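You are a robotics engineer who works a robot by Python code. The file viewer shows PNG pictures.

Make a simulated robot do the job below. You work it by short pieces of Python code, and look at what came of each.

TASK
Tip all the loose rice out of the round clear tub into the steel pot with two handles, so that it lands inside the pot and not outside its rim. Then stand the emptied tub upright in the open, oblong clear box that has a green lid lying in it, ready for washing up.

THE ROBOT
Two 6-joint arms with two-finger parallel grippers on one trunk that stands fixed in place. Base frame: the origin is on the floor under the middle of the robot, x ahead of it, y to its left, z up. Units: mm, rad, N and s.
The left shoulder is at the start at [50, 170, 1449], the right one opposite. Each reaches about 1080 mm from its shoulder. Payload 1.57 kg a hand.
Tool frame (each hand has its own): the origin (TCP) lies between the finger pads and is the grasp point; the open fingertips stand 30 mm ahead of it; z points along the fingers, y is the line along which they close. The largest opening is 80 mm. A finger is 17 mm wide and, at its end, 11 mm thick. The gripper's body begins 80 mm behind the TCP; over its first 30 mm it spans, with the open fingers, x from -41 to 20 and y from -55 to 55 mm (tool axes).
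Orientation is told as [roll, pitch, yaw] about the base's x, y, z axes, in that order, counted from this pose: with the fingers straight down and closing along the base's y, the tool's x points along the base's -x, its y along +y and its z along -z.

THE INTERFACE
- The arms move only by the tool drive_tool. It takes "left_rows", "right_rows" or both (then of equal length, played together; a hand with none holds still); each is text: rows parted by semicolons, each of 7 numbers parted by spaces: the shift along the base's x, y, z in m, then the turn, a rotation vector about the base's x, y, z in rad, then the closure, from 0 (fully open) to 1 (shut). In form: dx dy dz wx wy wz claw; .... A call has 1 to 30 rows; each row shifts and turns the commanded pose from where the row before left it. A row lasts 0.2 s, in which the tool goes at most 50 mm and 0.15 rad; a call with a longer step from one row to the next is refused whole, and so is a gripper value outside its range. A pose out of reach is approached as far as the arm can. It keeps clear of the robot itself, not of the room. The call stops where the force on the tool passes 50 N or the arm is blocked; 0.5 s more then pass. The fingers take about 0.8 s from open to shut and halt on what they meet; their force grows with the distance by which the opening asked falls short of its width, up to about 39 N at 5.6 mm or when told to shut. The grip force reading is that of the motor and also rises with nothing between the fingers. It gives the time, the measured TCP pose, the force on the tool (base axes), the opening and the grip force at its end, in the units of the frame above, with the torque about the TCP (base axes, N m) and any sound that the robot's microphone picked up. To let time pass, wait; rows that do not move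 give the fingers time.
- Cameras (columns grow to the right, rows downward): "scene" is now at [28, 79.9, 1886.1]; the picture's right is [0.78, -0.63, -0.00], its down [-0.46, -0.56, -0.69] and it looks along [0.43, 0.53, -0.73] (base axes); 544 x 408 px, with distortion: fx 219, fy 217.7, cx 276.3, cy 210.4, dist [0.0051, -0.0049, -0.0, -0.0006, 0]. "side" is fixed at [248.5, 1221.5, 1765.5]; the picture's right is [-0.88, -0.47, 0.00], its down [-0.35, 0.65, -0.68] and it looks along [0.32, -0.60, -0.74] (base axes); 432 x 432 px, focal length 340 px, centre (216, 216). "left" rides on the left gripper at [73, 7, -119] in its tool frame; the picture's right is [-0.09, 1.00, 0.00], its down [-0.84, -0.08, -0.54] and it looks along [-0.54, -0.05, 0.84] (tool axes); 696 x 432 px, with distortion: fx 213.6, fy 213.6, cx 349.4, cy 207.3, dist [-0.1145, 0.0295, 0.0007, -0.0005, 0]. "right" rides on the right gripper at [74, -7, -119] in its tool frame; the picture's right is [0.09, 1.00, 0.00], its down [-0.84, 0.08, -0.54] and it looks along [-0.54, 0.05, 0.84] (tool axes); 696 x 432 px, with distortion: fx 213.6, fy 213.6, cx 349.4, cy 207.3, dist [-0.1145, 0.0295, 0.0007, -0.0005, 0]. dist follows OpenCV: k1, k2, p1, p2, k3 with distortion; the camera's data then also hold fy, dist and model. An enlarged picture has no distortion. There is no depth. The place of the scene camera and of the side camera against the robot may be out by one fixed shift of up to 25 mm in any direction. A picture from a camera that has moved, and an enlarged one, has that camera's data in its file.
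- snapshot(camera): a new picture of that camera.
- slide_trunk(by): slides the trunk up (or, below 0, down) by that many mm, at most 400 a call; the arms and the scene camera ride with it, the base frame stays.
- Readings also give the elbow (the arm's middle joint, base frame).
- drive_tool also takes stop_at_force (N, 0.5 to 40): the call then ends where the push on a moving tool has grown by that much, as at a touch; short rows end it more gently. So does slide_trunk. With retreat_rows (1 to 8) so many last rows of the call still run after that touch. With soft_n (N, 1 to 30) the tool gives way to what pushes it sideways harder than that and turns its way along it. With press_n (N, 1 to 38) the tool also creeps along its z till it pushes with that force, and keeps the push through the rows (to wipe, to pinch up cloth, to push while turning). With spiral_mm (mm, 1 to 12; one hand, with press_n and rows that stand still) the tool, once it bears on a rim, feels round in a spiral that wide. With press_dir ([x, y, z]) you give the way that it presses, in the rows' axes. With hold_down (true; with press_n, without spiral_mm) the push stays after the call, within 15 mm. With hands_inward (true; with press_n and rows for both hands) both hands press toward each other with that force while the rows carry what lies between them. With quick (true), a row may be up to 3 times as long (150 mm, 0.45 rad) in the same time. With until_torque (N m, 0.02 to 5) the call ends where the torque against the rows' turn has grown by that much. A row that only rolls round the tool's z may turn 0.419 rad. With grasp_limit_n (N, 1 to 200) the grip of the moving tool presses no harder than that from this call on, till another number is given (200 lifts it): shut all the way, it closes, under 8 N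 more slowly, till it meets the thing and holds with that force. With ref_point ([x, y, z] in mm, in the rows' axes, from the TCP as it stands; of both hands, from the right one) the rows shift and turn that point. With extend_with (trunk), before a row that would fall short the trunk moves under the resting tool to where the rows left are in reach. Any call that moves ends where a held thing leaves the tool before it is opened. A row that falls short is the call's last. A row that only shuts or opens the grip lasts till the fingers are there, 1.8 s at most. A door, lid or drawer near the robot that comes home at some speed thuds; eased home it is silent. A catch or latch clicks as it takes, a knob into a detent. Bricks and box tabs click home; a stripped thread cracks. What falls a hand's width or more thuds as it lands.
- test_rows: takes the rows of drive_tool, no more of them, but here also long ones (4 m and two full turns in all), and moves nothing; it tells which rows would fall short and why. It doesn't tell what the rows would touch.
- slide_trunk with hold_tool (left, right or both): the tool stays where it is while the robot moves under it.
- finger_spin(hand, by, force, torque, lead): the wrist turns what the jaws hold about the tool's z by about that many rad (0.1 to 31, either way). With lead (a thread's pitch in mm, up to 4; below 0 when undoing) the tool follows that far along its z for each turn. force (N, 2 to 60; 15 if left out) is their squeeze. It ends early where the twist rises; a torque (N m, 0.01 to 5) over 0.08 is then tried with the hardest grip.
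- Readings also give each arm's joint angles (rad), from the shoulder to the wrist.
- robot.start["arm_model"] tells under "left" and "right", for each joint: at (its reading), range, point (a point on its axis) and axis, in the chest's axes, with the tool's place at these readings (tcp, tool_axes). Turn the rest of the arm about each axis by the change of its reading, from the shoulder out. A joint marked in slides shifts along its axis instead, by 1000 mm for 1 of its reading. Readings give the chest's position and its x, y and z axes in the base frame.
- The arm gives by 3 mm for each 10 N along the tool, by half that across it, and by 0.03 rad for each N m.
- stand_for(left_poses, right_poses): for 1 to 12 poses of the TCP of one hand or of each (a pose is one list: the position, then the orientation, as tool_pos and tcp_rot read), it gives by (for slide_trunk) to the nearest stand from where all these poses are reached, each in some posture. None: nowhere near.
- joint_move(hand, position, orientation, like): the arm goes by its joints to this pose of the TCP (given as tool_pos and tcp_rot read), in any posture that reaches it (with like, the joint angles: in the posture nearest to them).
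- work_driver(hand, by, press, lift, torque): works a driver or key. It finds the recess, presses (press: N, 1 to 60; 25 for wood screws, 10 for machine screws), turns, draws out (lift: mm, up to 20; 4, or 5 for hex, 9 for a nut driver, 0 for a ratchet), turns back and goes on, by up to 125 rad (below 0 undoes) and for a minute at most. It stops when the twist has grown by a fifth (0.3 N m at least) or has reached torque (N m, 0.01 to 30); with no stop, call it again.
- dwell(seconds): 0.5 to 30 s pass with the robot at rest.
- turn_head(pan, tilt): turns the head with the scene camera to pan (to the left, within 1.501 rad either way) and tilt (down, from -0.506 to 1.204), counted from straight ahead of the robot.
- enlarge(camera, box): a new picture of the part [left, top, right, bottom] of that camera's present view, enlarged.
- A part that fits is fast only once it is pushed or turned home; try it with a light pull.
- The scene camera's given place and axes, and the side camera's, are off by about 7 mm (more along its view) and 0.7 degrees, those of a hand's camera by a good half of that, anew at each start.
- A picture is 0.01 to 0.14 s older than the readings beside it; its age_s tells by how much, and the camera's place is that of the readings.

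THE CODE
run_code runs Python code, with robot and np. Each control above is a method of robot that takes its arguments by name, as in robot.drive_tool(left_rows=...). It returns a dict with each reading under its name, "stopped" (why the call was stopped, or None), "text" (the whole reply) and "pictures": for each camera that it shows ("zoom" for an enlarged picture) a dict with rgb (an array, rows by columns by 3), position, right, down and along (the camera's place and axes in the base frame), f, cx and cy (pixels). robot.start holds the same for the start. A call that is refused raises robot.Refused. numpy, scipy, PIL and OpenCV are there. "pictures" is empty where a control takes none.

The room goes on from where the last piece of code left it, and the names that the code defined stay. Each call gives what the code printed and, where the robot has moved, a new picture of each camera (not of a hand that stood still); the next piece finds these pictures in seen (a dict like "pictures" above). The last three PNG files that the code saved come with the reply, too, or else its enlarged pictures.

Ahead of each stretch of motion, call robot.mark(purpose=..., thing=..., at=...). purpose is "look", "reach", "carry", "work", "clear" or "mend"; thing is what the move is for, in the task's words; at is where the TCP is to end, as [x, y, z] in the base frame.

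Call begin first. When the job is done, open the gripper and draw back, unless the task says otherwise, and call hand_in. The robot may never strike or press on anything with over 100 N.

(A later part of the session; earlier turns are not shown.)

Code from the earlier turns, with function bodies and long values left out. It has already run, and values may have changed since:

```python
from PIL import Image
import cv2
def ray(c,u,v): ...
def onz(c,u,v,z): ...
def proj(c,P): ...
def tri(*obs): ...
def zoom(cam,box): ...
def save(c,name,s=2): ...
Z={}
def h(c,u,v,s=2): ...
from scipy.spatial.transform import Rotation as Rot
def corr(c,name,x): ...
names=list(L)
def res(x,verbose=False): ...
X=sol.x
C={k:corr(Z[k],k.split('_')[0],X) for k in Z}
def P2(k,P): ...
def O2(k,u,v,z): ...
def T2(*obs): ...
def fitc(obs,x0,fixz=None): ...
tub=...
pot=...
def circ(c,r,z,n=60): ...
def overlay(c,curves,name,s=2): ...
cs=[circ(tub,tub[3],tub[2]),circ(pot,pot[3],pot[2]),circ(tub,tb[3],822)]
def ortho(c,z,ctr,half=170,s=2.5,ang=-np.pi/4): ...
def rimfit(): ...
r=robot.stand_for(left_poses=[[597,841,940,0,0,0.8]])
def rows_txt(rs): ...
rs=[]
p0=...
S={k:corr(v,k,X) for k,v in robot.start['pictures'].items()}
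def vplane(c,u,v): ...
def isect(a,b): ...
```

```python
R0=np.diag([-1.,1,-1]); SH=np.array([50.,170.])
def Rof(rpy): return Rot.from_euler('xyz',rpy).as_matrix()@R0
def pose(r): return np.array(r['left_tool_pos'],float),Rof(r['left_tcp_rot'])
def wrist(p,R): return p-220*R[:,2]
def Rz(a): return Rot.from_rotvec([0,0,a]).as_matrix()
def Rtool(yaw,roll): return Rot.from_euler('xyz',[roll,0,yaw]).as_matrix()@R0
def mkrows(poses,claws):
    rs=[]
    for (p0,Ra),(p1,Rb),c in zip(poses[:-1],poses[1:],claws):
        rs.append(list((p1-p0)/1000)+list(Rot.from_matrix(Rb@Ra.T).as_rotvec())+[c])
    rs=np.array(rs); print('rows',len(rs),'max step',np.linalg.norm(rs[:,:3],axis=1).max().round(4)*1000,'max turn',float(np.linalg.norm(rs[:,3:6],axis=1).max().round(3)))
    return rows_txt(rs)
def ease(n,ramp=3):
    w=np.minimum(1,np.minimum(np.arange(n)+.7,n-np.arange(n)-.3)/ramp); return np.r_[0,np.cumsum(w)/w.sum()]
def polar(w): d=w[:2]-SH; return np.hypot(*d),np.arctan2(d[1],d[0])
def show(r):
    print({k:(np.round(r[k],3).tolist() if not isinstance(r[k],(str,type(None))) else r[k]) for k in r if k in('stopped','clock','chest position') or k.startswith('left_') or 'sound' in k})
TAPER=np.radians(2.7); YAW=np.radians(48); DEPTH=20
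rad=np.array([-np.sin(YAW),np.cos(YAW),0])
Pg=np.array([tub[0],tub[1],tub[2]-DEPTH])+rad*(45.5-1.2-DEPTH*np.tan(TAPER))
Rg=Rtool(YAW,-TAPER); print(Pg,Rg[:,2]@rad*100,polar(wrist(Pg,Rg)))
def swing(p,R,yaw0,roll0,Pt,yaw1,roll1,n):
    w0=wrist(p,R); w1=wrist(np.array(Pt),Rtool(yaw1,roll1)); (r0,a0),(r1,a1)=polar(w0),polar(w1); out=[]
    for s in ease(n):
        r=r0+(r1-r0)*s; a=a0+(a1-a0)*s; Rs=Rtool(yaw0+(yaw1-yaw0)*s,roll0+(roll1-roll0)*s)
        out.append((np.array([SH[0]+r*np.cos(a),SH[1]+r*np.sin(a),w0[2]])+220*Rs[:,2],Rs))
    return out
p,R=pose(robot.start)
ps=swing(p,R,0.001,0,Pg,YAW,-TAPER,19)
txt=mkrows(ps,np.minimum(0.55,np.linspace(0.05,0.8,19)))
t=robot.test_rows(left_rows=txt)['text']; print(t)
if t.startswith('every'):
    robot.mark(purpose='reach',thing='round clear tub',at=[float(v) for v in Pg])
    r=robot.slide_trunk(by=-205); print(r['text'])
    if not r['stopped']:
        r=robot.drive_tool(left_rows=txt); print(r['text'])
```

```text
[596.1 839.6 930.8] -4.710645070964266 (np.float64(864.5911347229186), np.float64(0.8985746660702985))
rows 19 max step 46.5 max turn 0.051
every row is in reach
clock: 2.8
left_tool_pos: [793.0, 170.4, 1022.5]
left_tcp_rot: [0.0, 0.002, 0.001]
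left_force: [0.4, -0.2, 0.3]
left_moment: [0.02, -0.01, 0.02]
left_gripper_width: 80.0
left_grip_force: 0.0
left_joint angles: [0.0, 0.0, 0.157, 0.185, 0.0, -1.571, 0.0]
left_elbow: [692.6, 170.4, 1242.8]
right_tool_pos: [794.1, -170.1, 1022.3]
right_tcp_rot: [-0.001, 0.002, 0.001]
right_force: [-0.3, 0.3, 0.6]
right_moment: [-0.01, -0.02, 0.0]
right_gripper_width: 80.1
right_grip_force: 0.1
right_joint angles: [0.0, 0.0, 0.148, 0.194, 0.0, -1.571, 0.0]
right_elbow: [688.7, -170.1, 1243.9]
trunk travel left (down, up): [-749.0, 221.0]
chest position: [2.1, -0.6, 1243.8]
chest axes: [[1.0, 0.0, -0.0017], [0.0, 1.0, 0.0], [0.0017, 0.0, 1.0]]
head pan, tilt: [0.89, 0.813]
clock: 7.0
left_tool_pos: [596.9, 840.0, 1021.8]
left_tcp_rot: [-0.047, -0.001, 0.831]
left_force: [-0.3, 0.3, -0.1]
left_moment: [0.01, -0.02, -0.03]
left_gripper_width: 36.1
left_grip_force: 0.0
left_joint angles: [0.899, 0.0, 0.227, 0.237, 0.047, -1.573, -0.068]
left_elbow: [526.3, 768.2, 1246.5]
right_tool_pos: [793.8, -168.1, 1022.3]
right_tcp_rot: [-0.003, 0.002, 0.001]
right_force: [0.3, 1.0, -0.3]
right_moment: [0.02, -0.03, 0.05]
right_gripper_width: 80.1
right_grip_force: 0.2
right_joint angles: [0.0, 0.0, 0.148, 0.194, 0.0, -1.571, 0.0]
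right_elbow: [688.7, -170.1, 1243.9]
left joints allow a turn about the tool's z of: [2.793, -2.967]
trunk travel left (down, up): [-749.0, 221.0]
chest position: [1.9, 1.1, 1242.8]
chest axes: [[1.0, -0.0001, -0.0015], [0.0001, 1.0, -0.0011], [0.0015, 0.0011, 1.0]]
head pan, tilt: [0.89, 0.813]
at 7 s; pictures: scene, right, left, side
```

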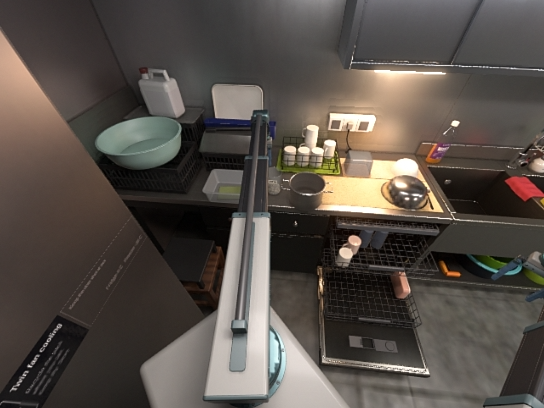

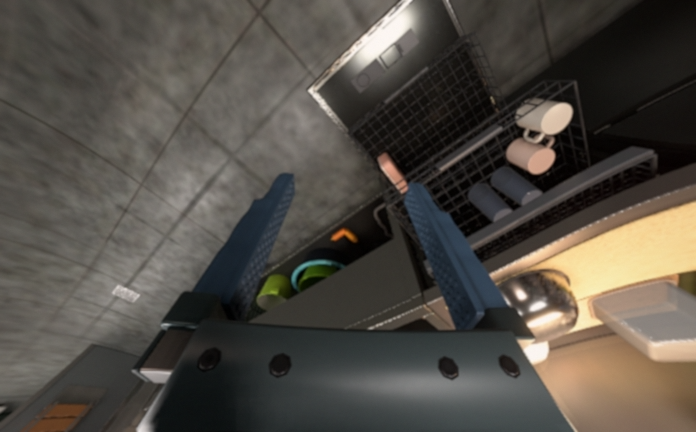

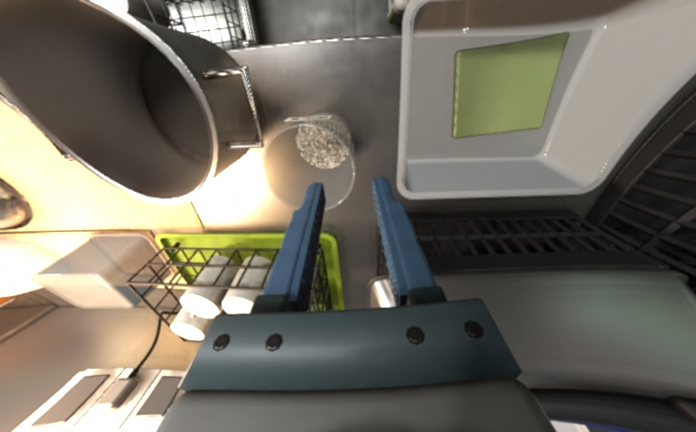

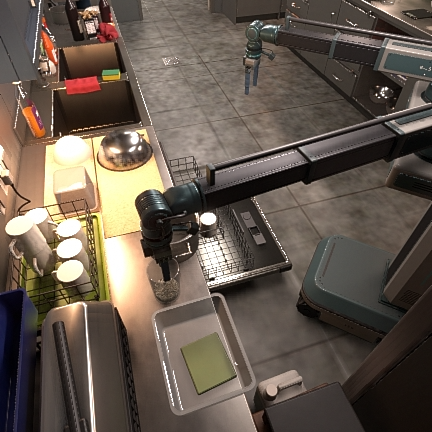

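```python
last=r
Z['left_2']=zoom('left',[230,90,430,240]); Z['side_2']=zoom('side',[120,170,240,320]); Z['left_2f']=seen['left']
def corrL(c,r):
    # hand-camera correction carried in the tool frame
    _,Ra=pose(robot.start); _,Rb=pose(r); Q=Rb@Ra.T
    d=dict(c); d['position']=np.array(c['position'])+Q@X[12:15]; Rc=Rot.from_rotvec(Q@X[15:18]).as_matrix()
    for k in ('right','down','along'): d[k]=Rc@np.array(c[k])
    return d
C['left_2']=corrL(Z['left_2'],last); C['left_2f']=corrL(Z['left_2f'],last); C['side_2']=corr(Z['side_2'],'side',X)
p,R=pose(last)
def fingers(p,R,w):
    out=[]
    for s in (1,-1):
        for a in np.linspace(-8.5,8.5,6):
            for b in (0,11): out.append(p+R@[a,s*(w/2+b),30])
    return np.array(out)
lidc=X[27+3*names.index('L1'):27+3*names.index('L4')+3].reshape(4,3)
def poly(P,n=20): return np.concatenate([np.linspace(P[i],P[(i+1)%len(P)],n) for i in range(len(P))])
cs2=cs+[fingers(p,R,36.1),poly(lidc)]
overlay(C['left_2'],cs2,'a.png'); overlay(C['left_2f'],cs2,'b.png'); overlay(C['side_2'],cs2,'c.png')
```

```text
at 7 s; pictures: a.png, b.png, c.png
```

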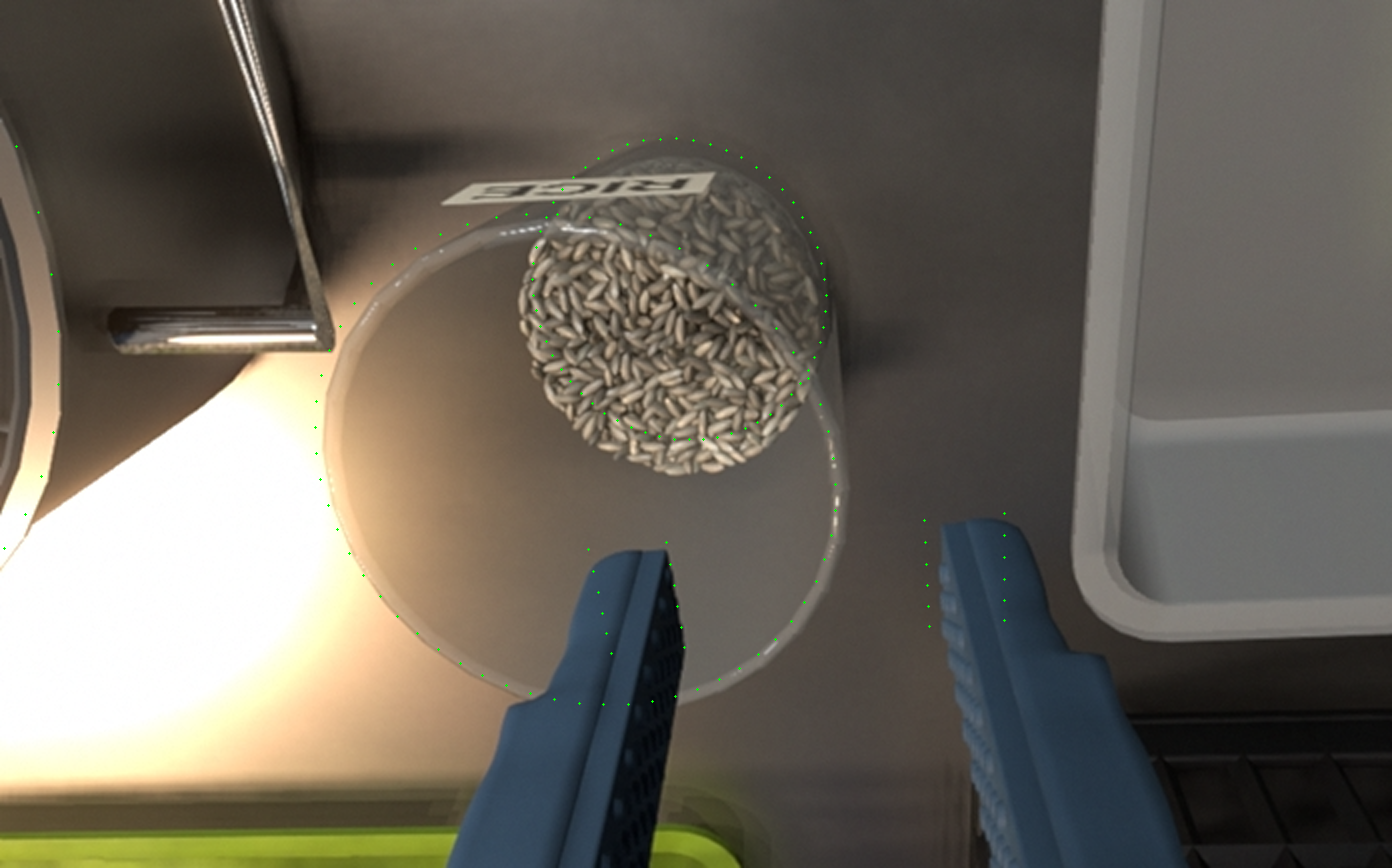

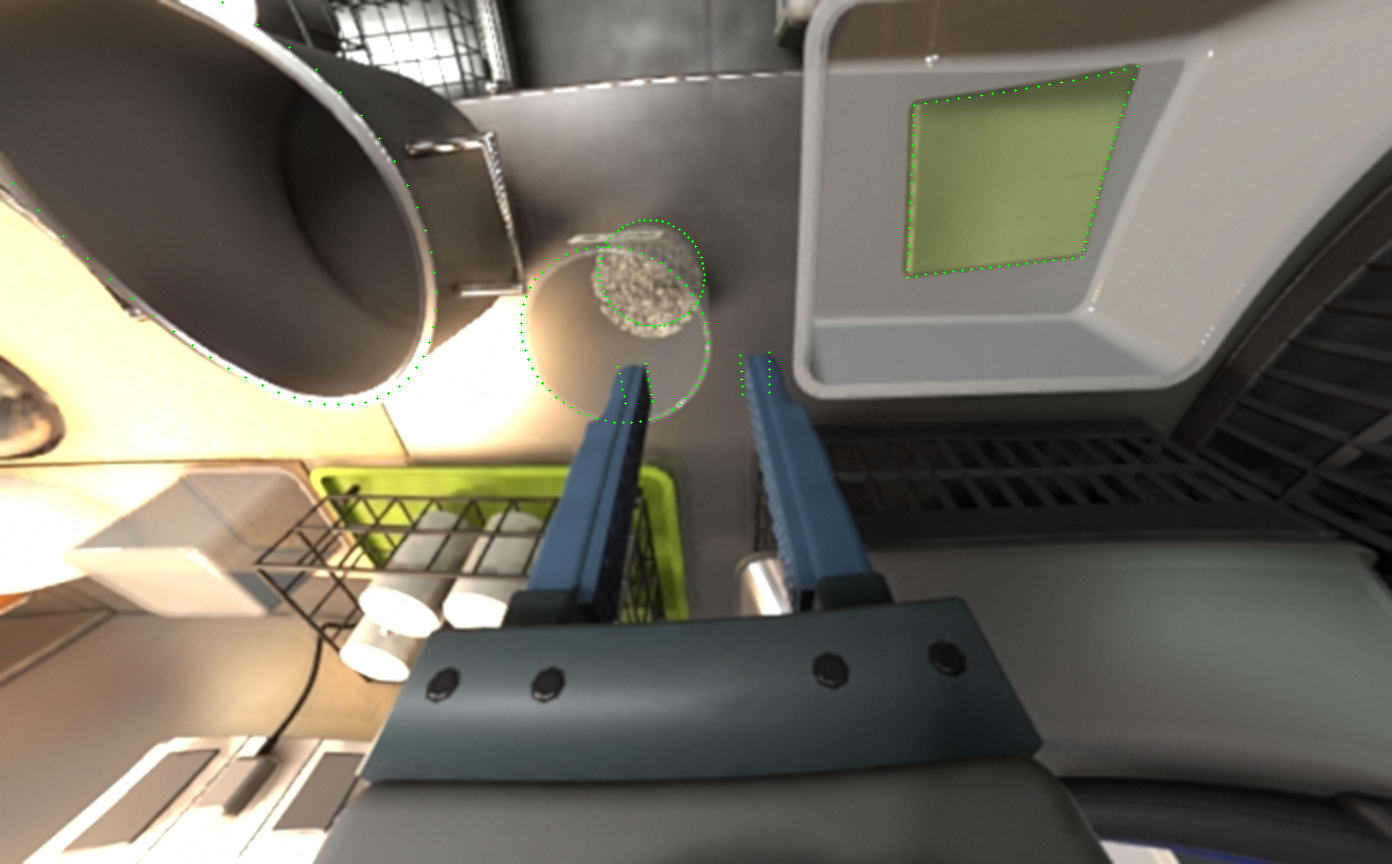

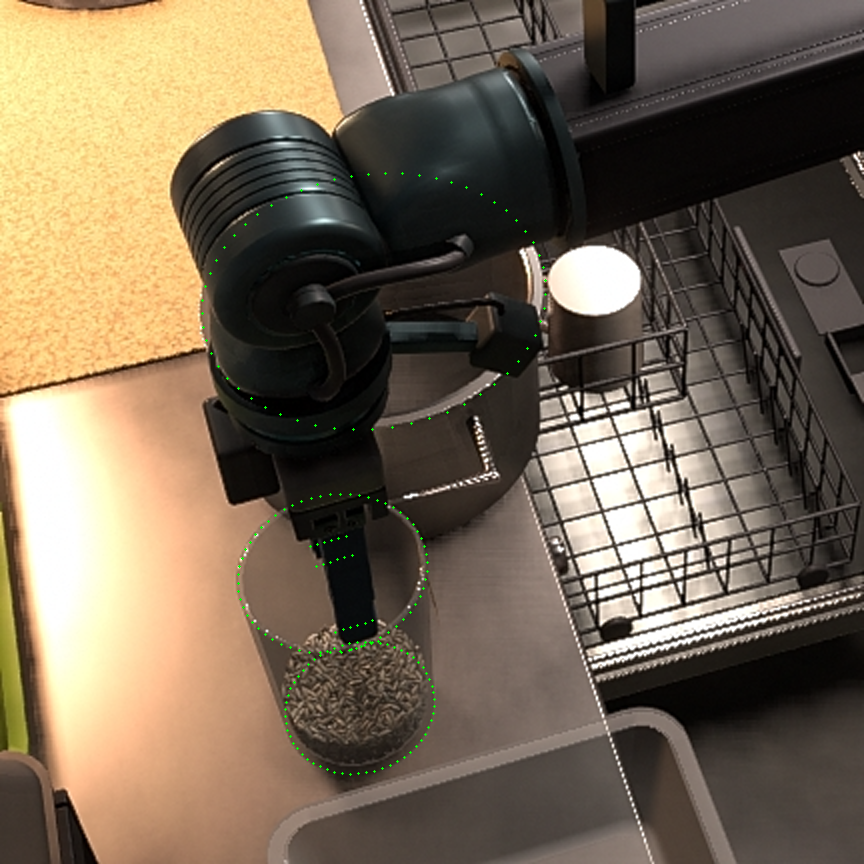

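```python
robot.mark(purpose='reach',thing='round clear tub',at=[float(v) for v in Pg])
r=robot.slide_trunk(by=-91); show(r)
F0=np.array(r['left_force'])
if not r['stopped'] and np.linalg.norm(F0)<4:
    r=robot.drive_tool(left_rows="0 0 0 0 0 0 0.7; 0 0 0 0 0 0 0.85; 0 0 0 0 0 0 1; 0 0 0 0 0 0 1"); print(r['text'])
last=r
Z['left_3']=zoom('left',[200,90,460,330]); C['left_3']=corrL(Z['left_3'],last)
Z['side_3']=zoom('side',[120,200,220,310]); C['side_3']=corr(Z['side_3'],'side',X)
overlay(C['left_3'],cs,'a.png'); overlay(C['side_3'],cs,'b.png')
```

```text
{'stopped': None, 'clock': 8.6, 'left_tool_pos': [596.2, 841.0, 930.9], 'left_tcp_rot': [-0.045, 0.001, 0.83], 'left_force': [-0.1, -0.4, -0.5], 'left_moment': [0.0, 0.03, -0.01], 'left_gripper_width': 36.1, 'left_grip_force': 0.2, 'left_joint angles': [0.899, 0.0, 0.227, 0.237, 0.045, -1.573, -0.068], 'left_elbow': [526.0, 767.6, 1154.6], 'chest position': [1.3, 1.2, 1152.6]}
clock: 10.2
left_tool_pos: [597.1, 843.0, 931.0]
left_tcp_rot: [-0.047, 0.005, 0.84]
left_force: [0.6, -0.2, 0.1]
left_mean force: [0.03, 0.07, 0.02]
left_moment: [-0.02, 0.01, -0.01]
left_gripper_width: 0.1
left_grip_force: 29.2
left_joint angles: [0.899, 0.0, 0.229, 0.237, 0.045, -1.576, -0.059]
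left_elbow: [524.1, 770.8, 1153.7]
right_tool_pos: [793.8, -169.2, 930.4]
right_tcp_rot: [-0.003, 0.002, 0.001]
right_force: [-0.9, -0.1, -0.7]
right_mean force: [-0.01, -0.04, -0.02]
right_moment: [0.04, -0.02, -0.01]
right_gripper_width: 80.1
right_grip_force: 0.1
right_joint angles: [0.0, 0.0, 0.148, 0.194, 0.0, -1.571, 0.0]
right_elbow: [690.3, -171.1, 1153.6]
left joints allow a turn about the tool's z of: [2.793, -2.967]
trunk travel left (down, up): [-658.0, 312.0]
chest position: [1.4, 1.2, 1152.1]
chest axes: [[1.0, 0.0, -0.0015], [0.0, 1.0, -0.001], [0.0015, 0.001, 1.0]]
head pan, tilt: [0.89, 0.813]
at 10 s; pictures: scene, right, left, side, a.png, b.png
```

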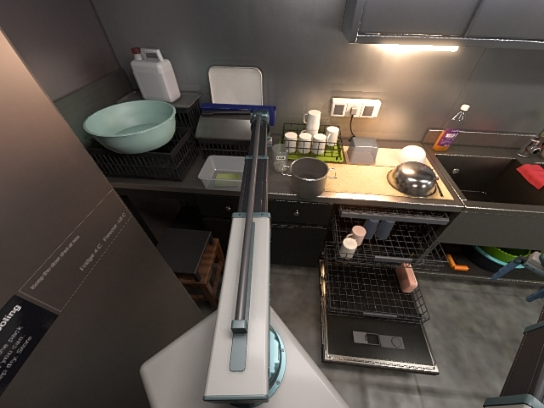

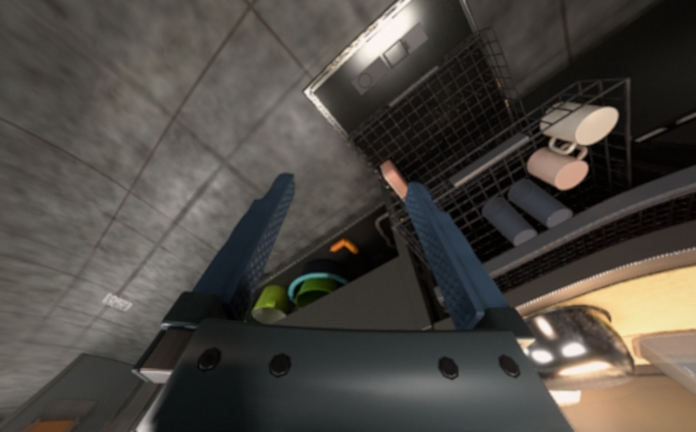

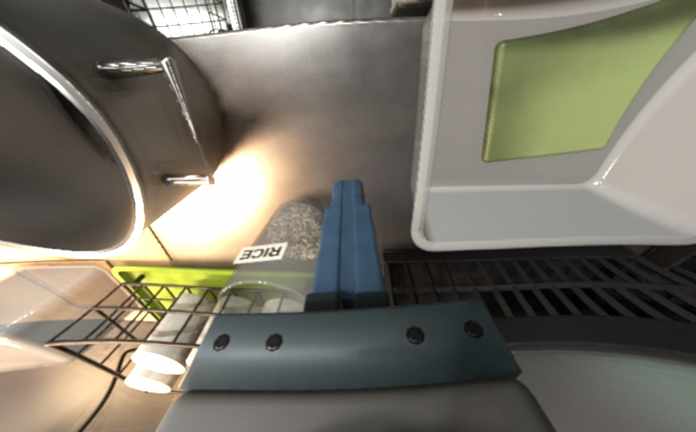

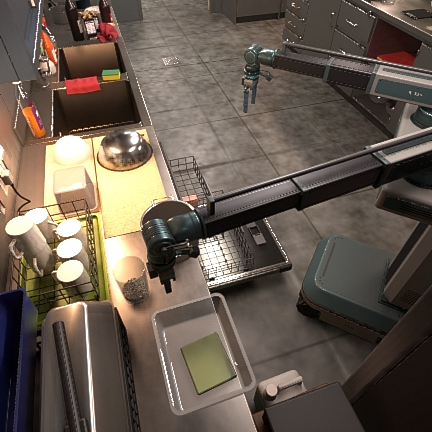

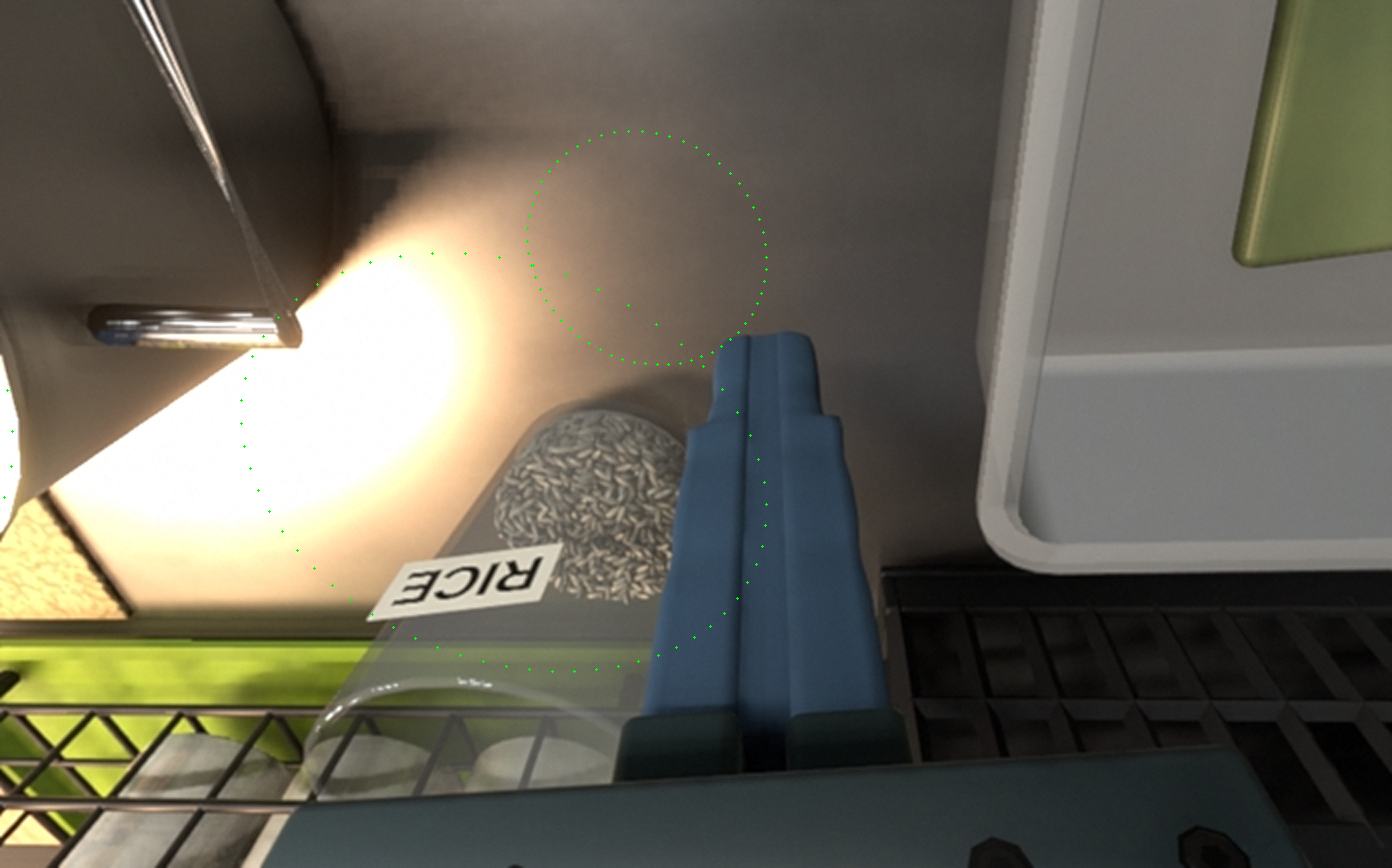

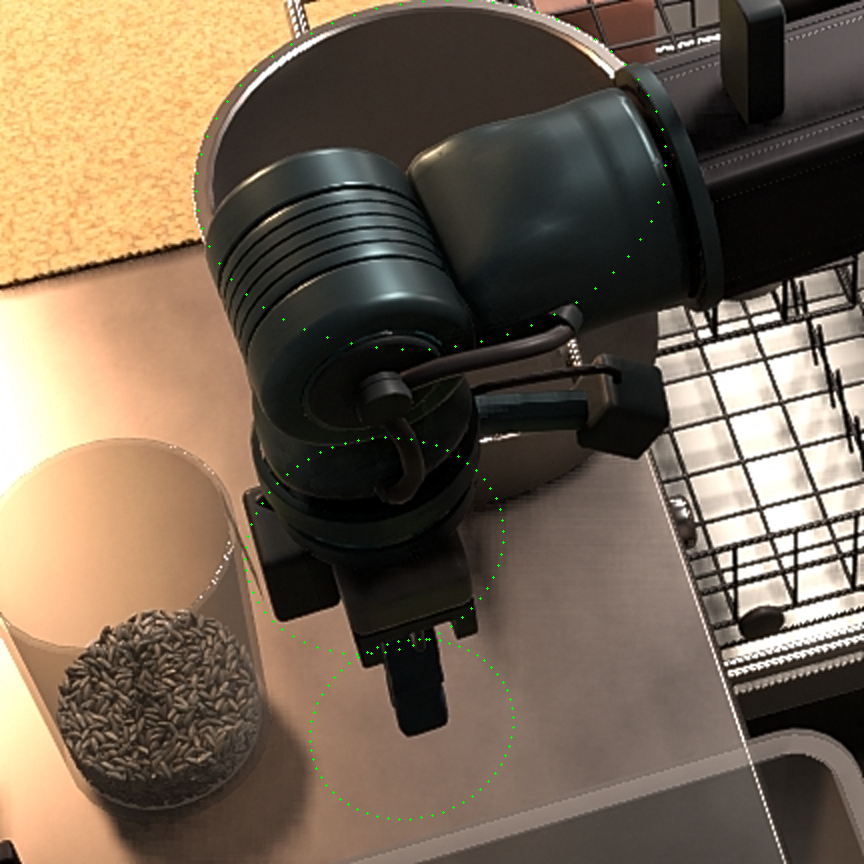

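```python
Z['side_4']=zoom('side',[96,240,168,312]); C['side_4']=corr(Z['side_4'],'side',X)
Z['side_5']=zoom('side',[85,215,215,345]); C['side_5']=corr(Z['side_5'],'side',X)
Z['scene_4']=zoom('scene',[255,135,315,180]); C['scene_4']=corr(Z['scene_4'],'scene',X)
save(Z['side_4'],'a.png'); save(Z['side_5'],'b.png'); save(Z['scene_4'],'c.png')
```

```text
at 10 s; pictures: a.png, b.png, c.png
```

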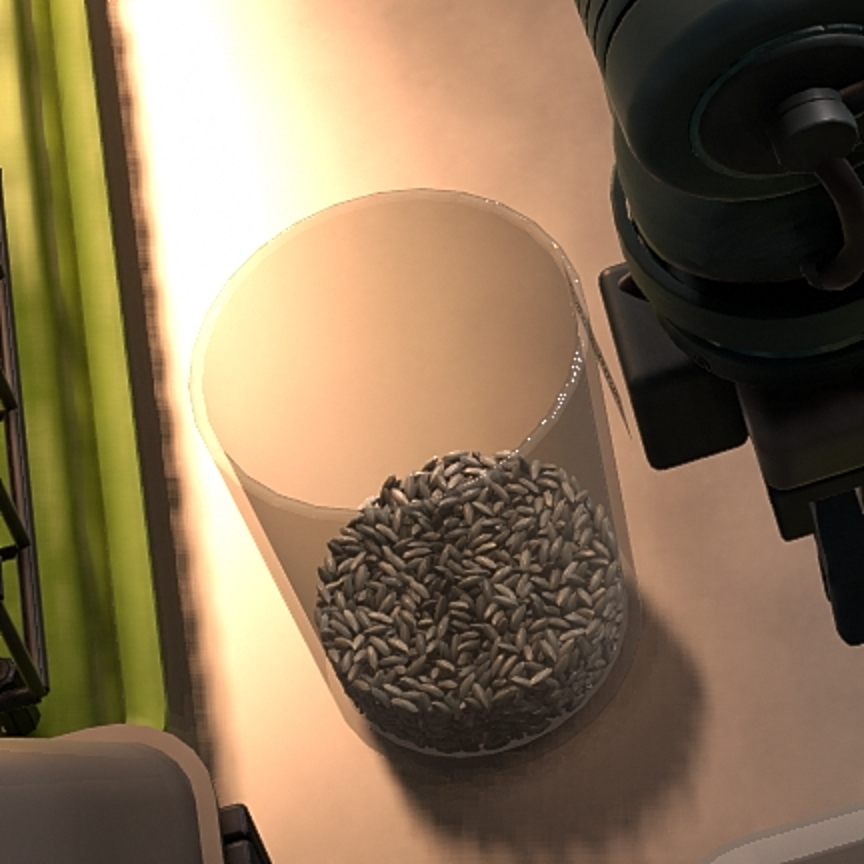

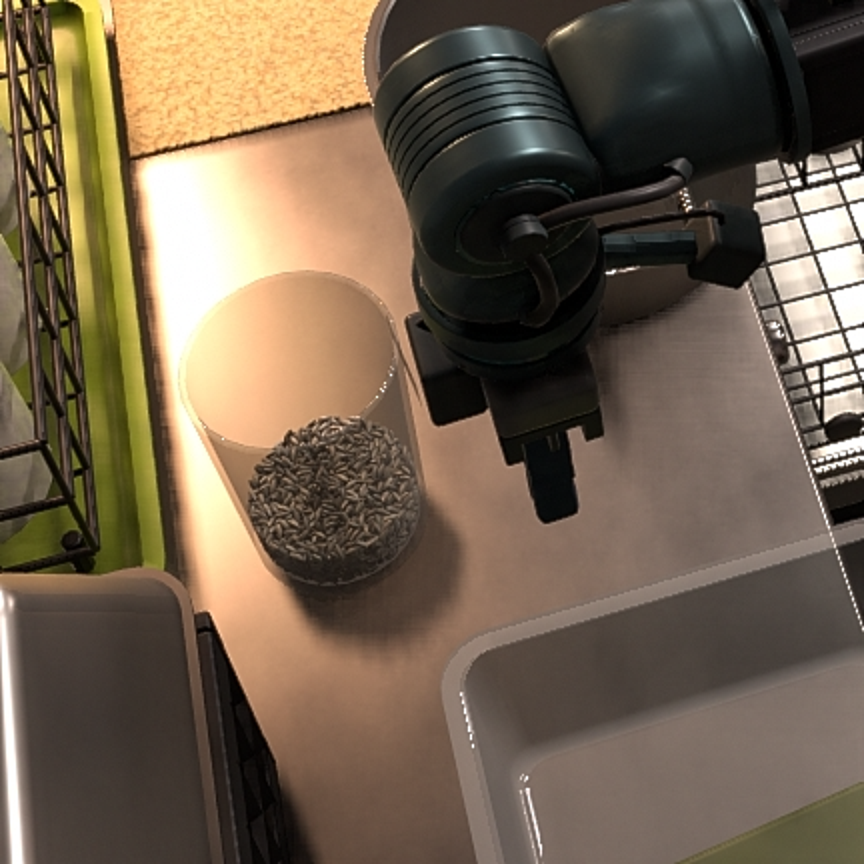

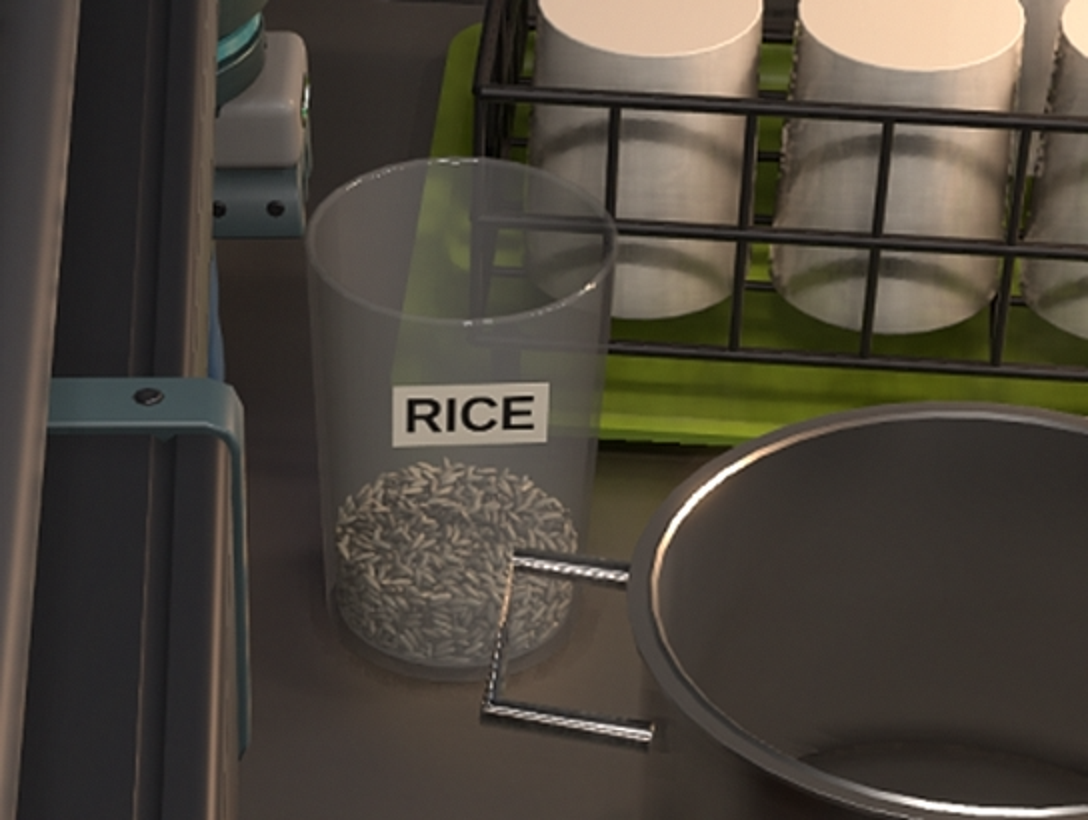

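```python
tub0=tub.copy()
tub=fitc({'side_4':[(190,390),(205,310),(270,236),(350,197),(425,188),(500,201),(560,245),(584,330),(570,400),(520,455),(330,518),(260,495),(210,445)],
'scene_4':[(305,240),(330,195),(390,166),(460,156),(550,170),(605,208),(619,240),(595,287),(540,315),(470,327),(390,313),(330,283)]},[697,875,950,45])
tb2=fitc({'side_4':[(350,730),(400,760),(470,766),(560,735),(620,680),(640,620)],'scene_4':[(325,615),(370,662),(450,682),(540,665),(585,620)]},[697,875,822,39])
print('moved',tub[:2]-tub0[:2],'dist from shoulder',polar(tub))
a=ortho(C['side_t'],853,tub0,half=50,s=8); b=ortho(C['side_4'],853,tub,half=50,s=8)
Image.fromarray(np.hstack([a,b])).save('a.png')
def hp(im):
    g=cv2.cvtColor(im,cv2.COLOR_RGB2GRAY).astype(np.float32); g=np.log(g+10); return cv2.GaussianBlur(g,(0,0),2)-cv2.GaussianBlur(g,(0,0),14)
A,B=hp(a),hp(b); best=[]
for ang in range(-180,180,2):
    Ar=cv2.warpAffine(A,cv2.getRotationMatrix2D((400,400),ang,1),(800,800))
    m=cv2.matchTemplate(B[200:600,200:600],Ar[260:540,260:540],cv2.TM_CCOEFF_NORMED); best.append((float(m.max()),ang))
print(sorted(best)[::-1][:6])
print(last['pictures'].keys())
cs=[circ(tub,tub[3],tub[2]),circ(pot,pot[3],pot[2]),circ(tub,39.5,822)]
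overlay(C['left_3'],cs,'b.png'); overlay(C['scene_4'],cs,'c.png')
```

```text
[712.6 854.7 950.5  45.7] 1.5514616270148451
[713.1 854.1 821.8  40.3] 2.4675985448527626
moved [84.3 44.1] dist from shoulder (np.float64(952.78248235077), np.float64(0.8017908577365307))
[(0.8114863038063049, 10), (0.7747174501419067, 8), (0.5079280734062195, 12), (0.43262985348701477, 6), (0.2468402087688446, 14), (0.1804541051387787, 4)]
dict_keys([])
at 10 s; pictures: a.png, b.png, c.png
```

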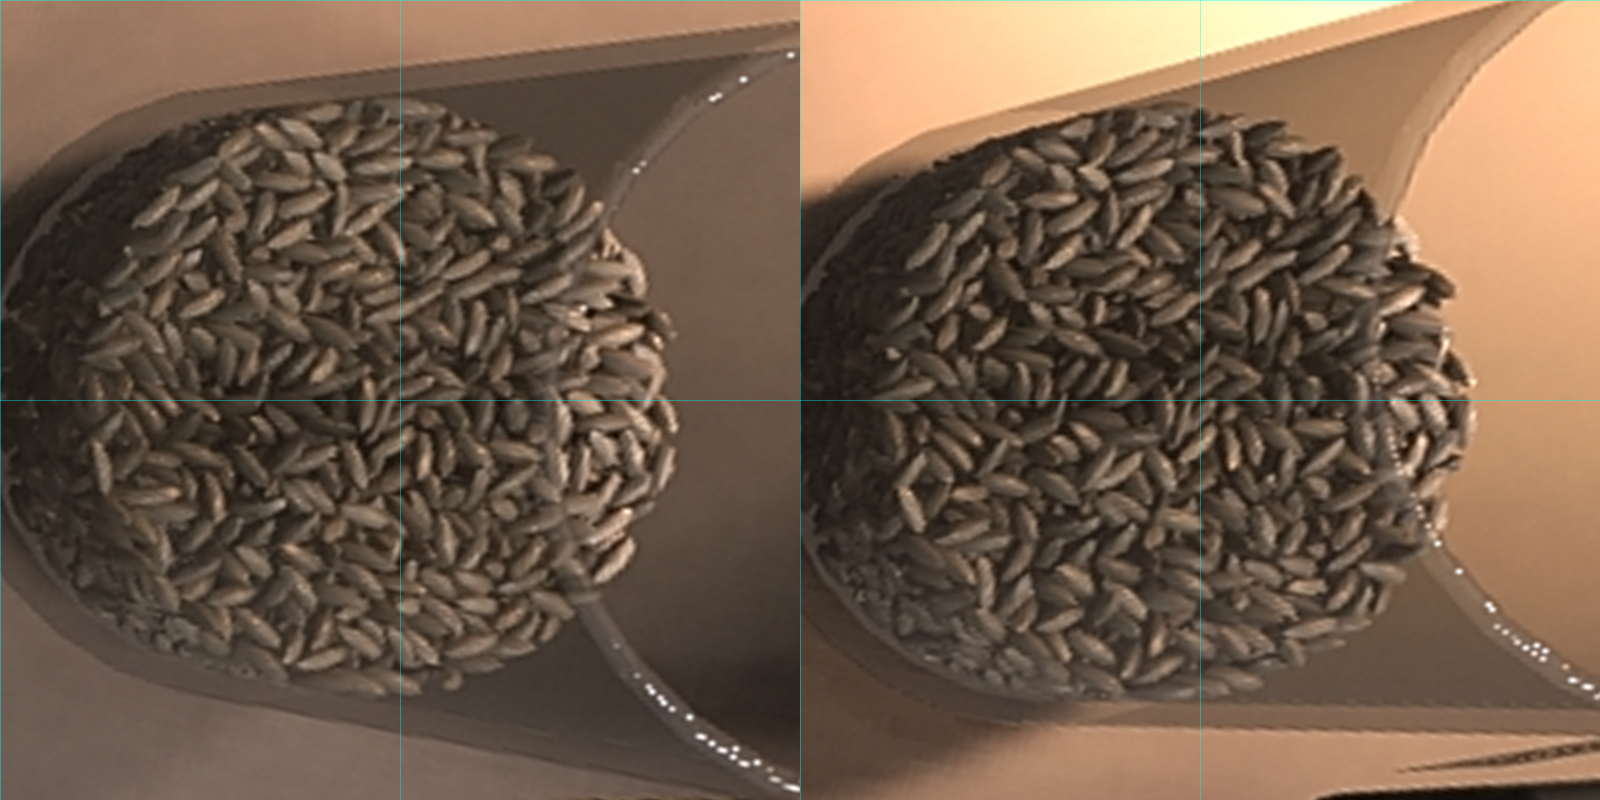

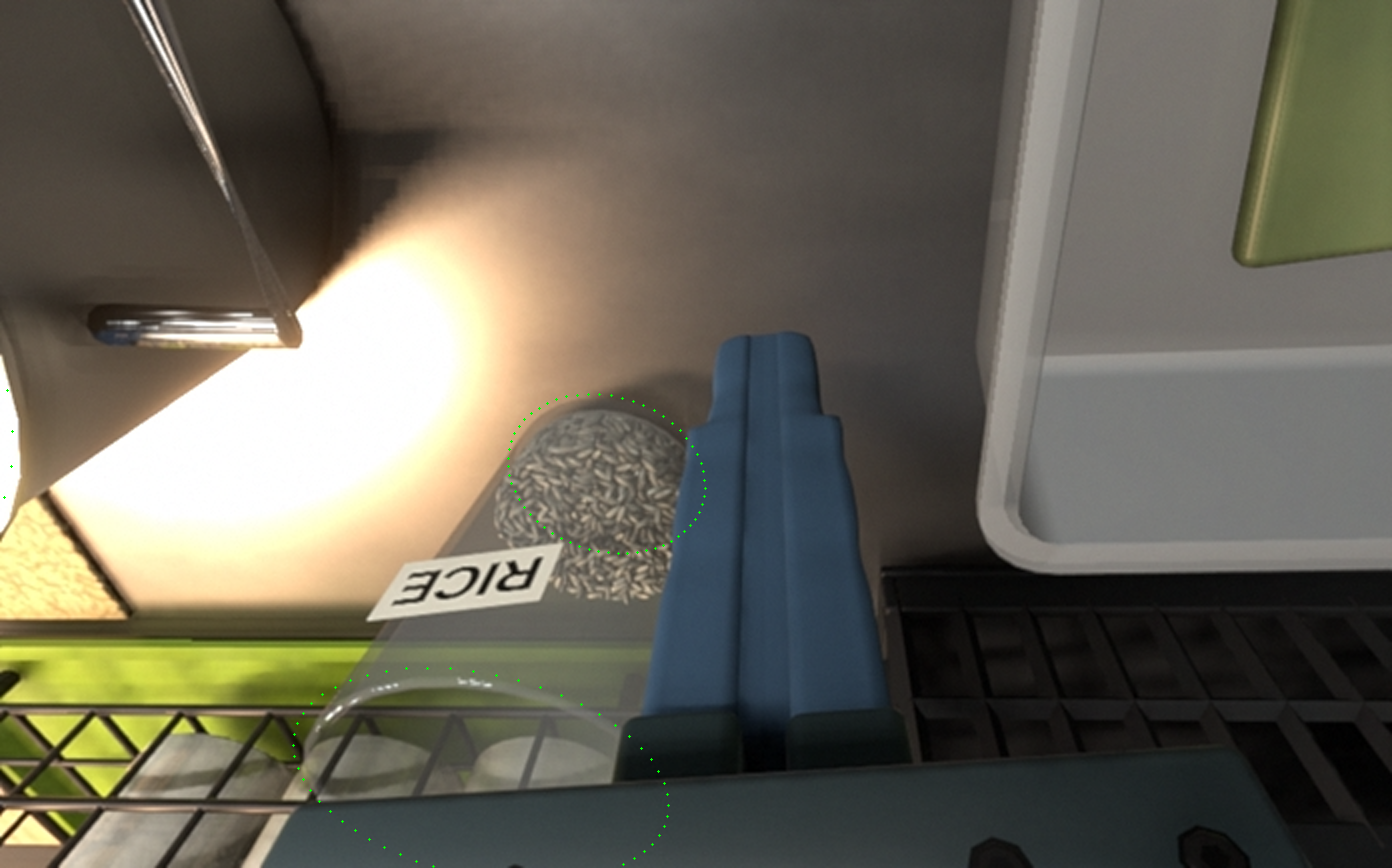

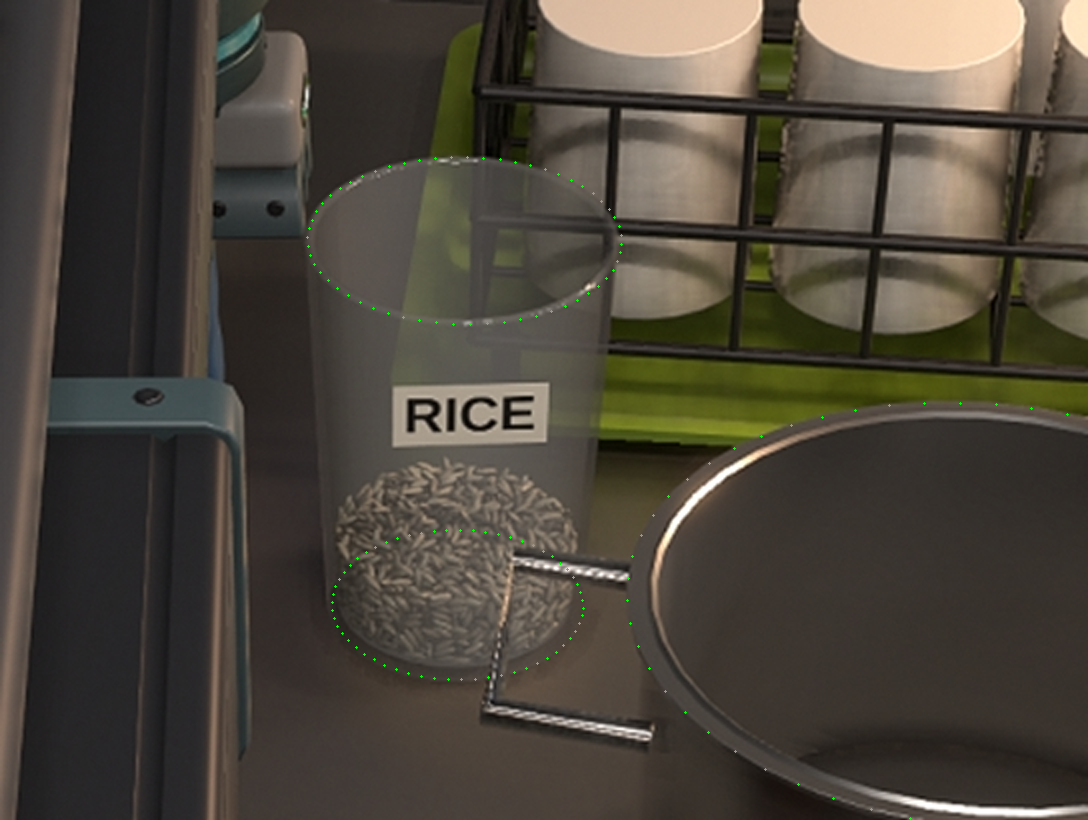

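```python
def Rtool_polar(p,R): 
    e=Rot.from_matrix(R@R0.T).as_euler('xyz'); return e
AZ=polar(tub)[1]; u=np.array([np.cos(AZ),np.sin(AZ),0])
YAW=AZ+np.pi/2; TILT=np.radians(5.7)
Pg=np.array([tub[0],tub[1],tub[2]-DEPTH])-u*46.5
Rg=Rtool(YAW,-TILT); print(Pg,polar(Pg),polar(wrist(Pg,Rg)),Rg[:,2]@u*100)
p,R=pose(last); e=Rtool_polar(p,R)
ps=swing(p,R,e[2],e[0],Pg,YAW,-TILT,14); ps[0]=(p,R)
txt=mkrows(ps,np.maximum(0.55,np.linspace(0.9,0,14)))
t=robot.test_rows(left_rows=txt)['text']; print(t)
if t.startswith('every'):
    robot.mark(purpose='mend',thing='round clear tub',at=[float(v) for v in Pg])
    r=robot.slide_trunk(by=68); show(r)
    if not r['stopped']:
        r=robot.drive_tool(left_rows=txt); show(r)
    last=r
    def look(key,cam,box,curves,name):
        Z[key]=zoom(cam,box); C[key]=corrL(Z[key],last) if cam=='left' else corr(Z[key],cam,X)
        overlay(C[key],curves,name)
    p,R=pose(last)
    look('left_6','left',[230,90,430,260],cs+[fingers(p,R,last['left_gripper_width'])],'a.png')
    look('side_6','side',[90,200,200,310],cs+[fingers(p,R,last['left_gripper_width'])],'b.png')
```

```text
[680.2 821.3 930.5] (np.float64(906.28248235077), np.float64(0.8017908577365307)) (np.float64(884.4321374071694), np.float64(0.8017908577365307)) 9.9319749743639
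rows 14 max step 8.7 max turn 0.135
left hand would fall short: row 10 (row 10: joint 2, 3 at its end (1 is at the shoulder); short by 8.0 mm and 0.14 rad; no clear posture reaches the last pose from here; with extend_with the robot looks for a place from which the rows are in reach)
at 10 s; pictures: scene, side
```

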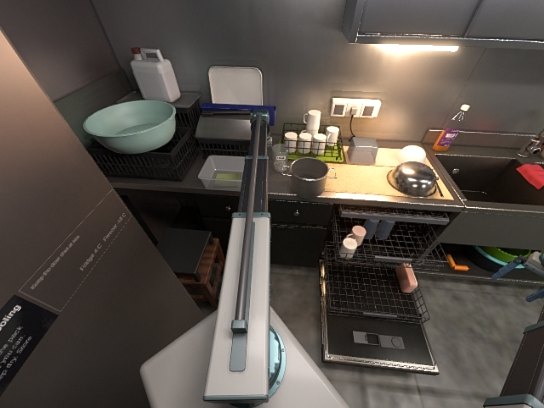

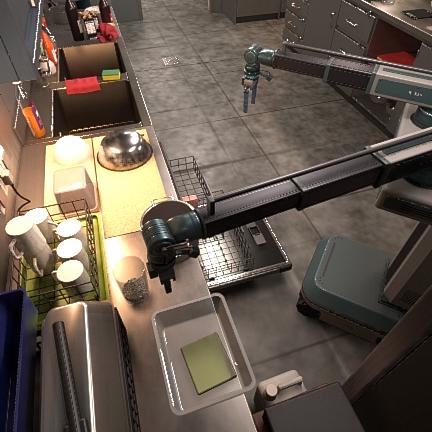

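```python
p,R=pose(last); w=wrist(p,R); print(polar(w)); r0,a0=polar(w); d=np.array([np.cos(a0),np.sin(a0),0])
print(robot.test_rows(left_rows=rows_txt([list(d*0.002)+[0,0,0,1]]*16))['text'])
for tilt in (5.7,6.2,6.7,7.2,7.7,8.2,9):
    Rg=Rtool(YAW,-np.radians(tilt))
    ps=swing(p,R,e[2],e[0],Pg,YAW,-np.radians(tilt),14); ps[0]=(p,R)
    txt=mkrows(ps,np.maximum(0.55,np.linspace(0.9,0,14)))
    print(tilt,polar(wrist(Pg,Rg))[0],robot.test_rows(left_rows=txt)['text'][:150])
```

```text
(np.float64(868.9784276725915), np.float64(0.9000426513531311))
left hand would fall short: row 6, 8, 10, 12, 14, 16 (row 6: joint 2, 3 at its end (1 is at the shoulder); short by 4.0 mm and 0.0 rad; no clear posture reaches the last pose from here; with extend_with the robot looks for a place from which the rows are in reach)
rows 14 max step 8.7 max turn 0.135
5.7 884.4321374071694 left hand would fall short: row 10 (row 10: joint 2, 3 at its end (1 is at the shoulder); short by 8.0 mm and 0.14 rad; no clear posture reaches the l
rows 14 max step 8.8 max turn 0.135
6.2 882.5226240954449 left hand would fall short: row 10 (row 10: joint 2, 3 at its end (1 is at the shoulder); short by 5.0 mm and 0.07 rad; no clear posture reaches the l
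rows 14 max step 8.9 max turn 0.135
6.7 880.6149201889168 left hand would fall short: row 12 (row 12: joint 2, 3 at its end (1 is at the shoulder); short by 7.0 mm and 0.122 rad; no clear posture reaches the 
rows 14 max step 9.0 max turn 0.135
7.2 878.7091709666231 every row is in reach
rows 14 max step 9.1 max turn 0.135
7.7 876.8055215587458 every row is in reach
rows 14 max step 9.299999999999999 max turn 0.135
8.2 874.9041169355575 every row is in reach
rows 14 max step 9.4 max turn 0.135
9 871.8669000419193 every row is in reach
at 10 s; pictures: scene, side
```

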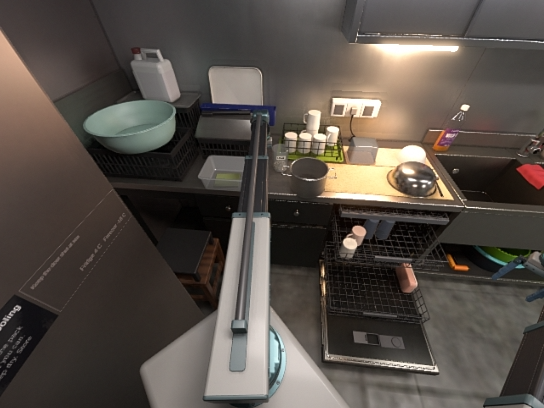

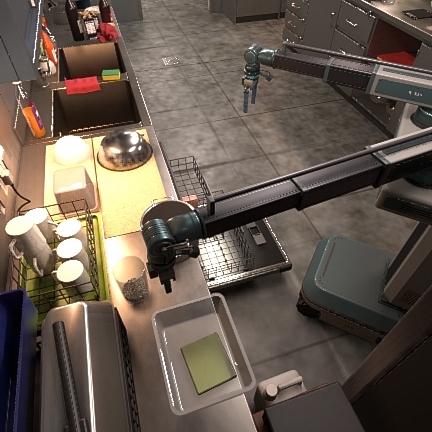

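```python
TILT=np.radians(6.9)
Pg=np.array([tub[0],tub[1],tub[2]-DEPTH])-u*49.7
Rg=Rtool(YAW,-TILT); print(Pg,polar(Pg),polar(wrist(Pg,Rg)))
p,R=pose(last); e=Rtool_polar(p,R)
ps=swing(p,R,e[2],e[0],Pg,YAW,-TILT,14); ps[0]=(p,R)
txt=mkrows(ps,np.maximum(0.55,np.linspace(0.9,0,14)))
t=robot.test_rows(left_rows=txt)['text']; print(t)
def look(key,cam,box,curves,name):
    Z[key]=zoom(cam,box); C[key]=corrL(Z[key],last) if cam=='left' else corr(Z[key],cam,X)
    overlay(C[key],curves,name)
if t.startswith('every'):
    robot.mark(purpose='mend',thing='round clear tub',at=[float(v) for v in Pg])
    r=robot.slide_trunk(by=68); show(r)
    if not r['stopped']:
        r=robot.drive_tool(left_rows=txt); show(r)
    last=r
    p,R=pose(last)
    look('left_6','left',[230,90,430,260],cs+[fingers(p,R,last['left_gripper_width'])],'a.png')
    look('side_6','side',[90,200,200,310],cs+[fingers(p,R,last['left_gripper_width'])],'b.png')
```

```text
[678.  819.  930.5] (np.float64(903.0824823507701), np.float64(0.8017908577365307)) (np.float64(876.6523778071477), np.float64(0.8017908577365307))
rows 14 max step 8.9 max turn 0.135
every row is in reach
{'stopped': None, 'clock': 11.6, 'left_tool_pos': [596.9, 842.1, 999.3], 'left_tcp_rot': [-0.047, 0.005, 0.84], 'left_force': [-0.1, 0.1, -0.1], 'left_moment': [-0.05, -0.06, 0.02], 'left_gripper_width': 0.1, 'left_grip_force': 29.0, 'left_joint angles': [0.899, 0.0, 0.229, 0.237, 0.045, -1.576, -0.059], 'left_elbow': [524.7, 770.1, 1219.2], 'chest position': [2.5, 1.4, 1219.8]}
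{'stopped': None, 'clock': 14.6, 'left_tool_pos': [677.7, 817.4, 999.1], 'left_tcp_rot': [-0.121, -0.004, 2.368], 'left_force': [-0.1, 0.6, 0.3], 'left_moment': [-0.03, 0.02, -0.04], 'left_gripper_width': 35.6, 'left_grip_force': 0.1, 'left_joint angles': [0.799, 0.0, 0.234, 0.237, -0.005, -1.449, 1.569], 'left_elbow': [589.6, 721.0, 1221.6], 'chest position': [2.5, 1.2, 1219.8]}
at 15 s; pictures: scene, right, left, side, a.png, b.png
```

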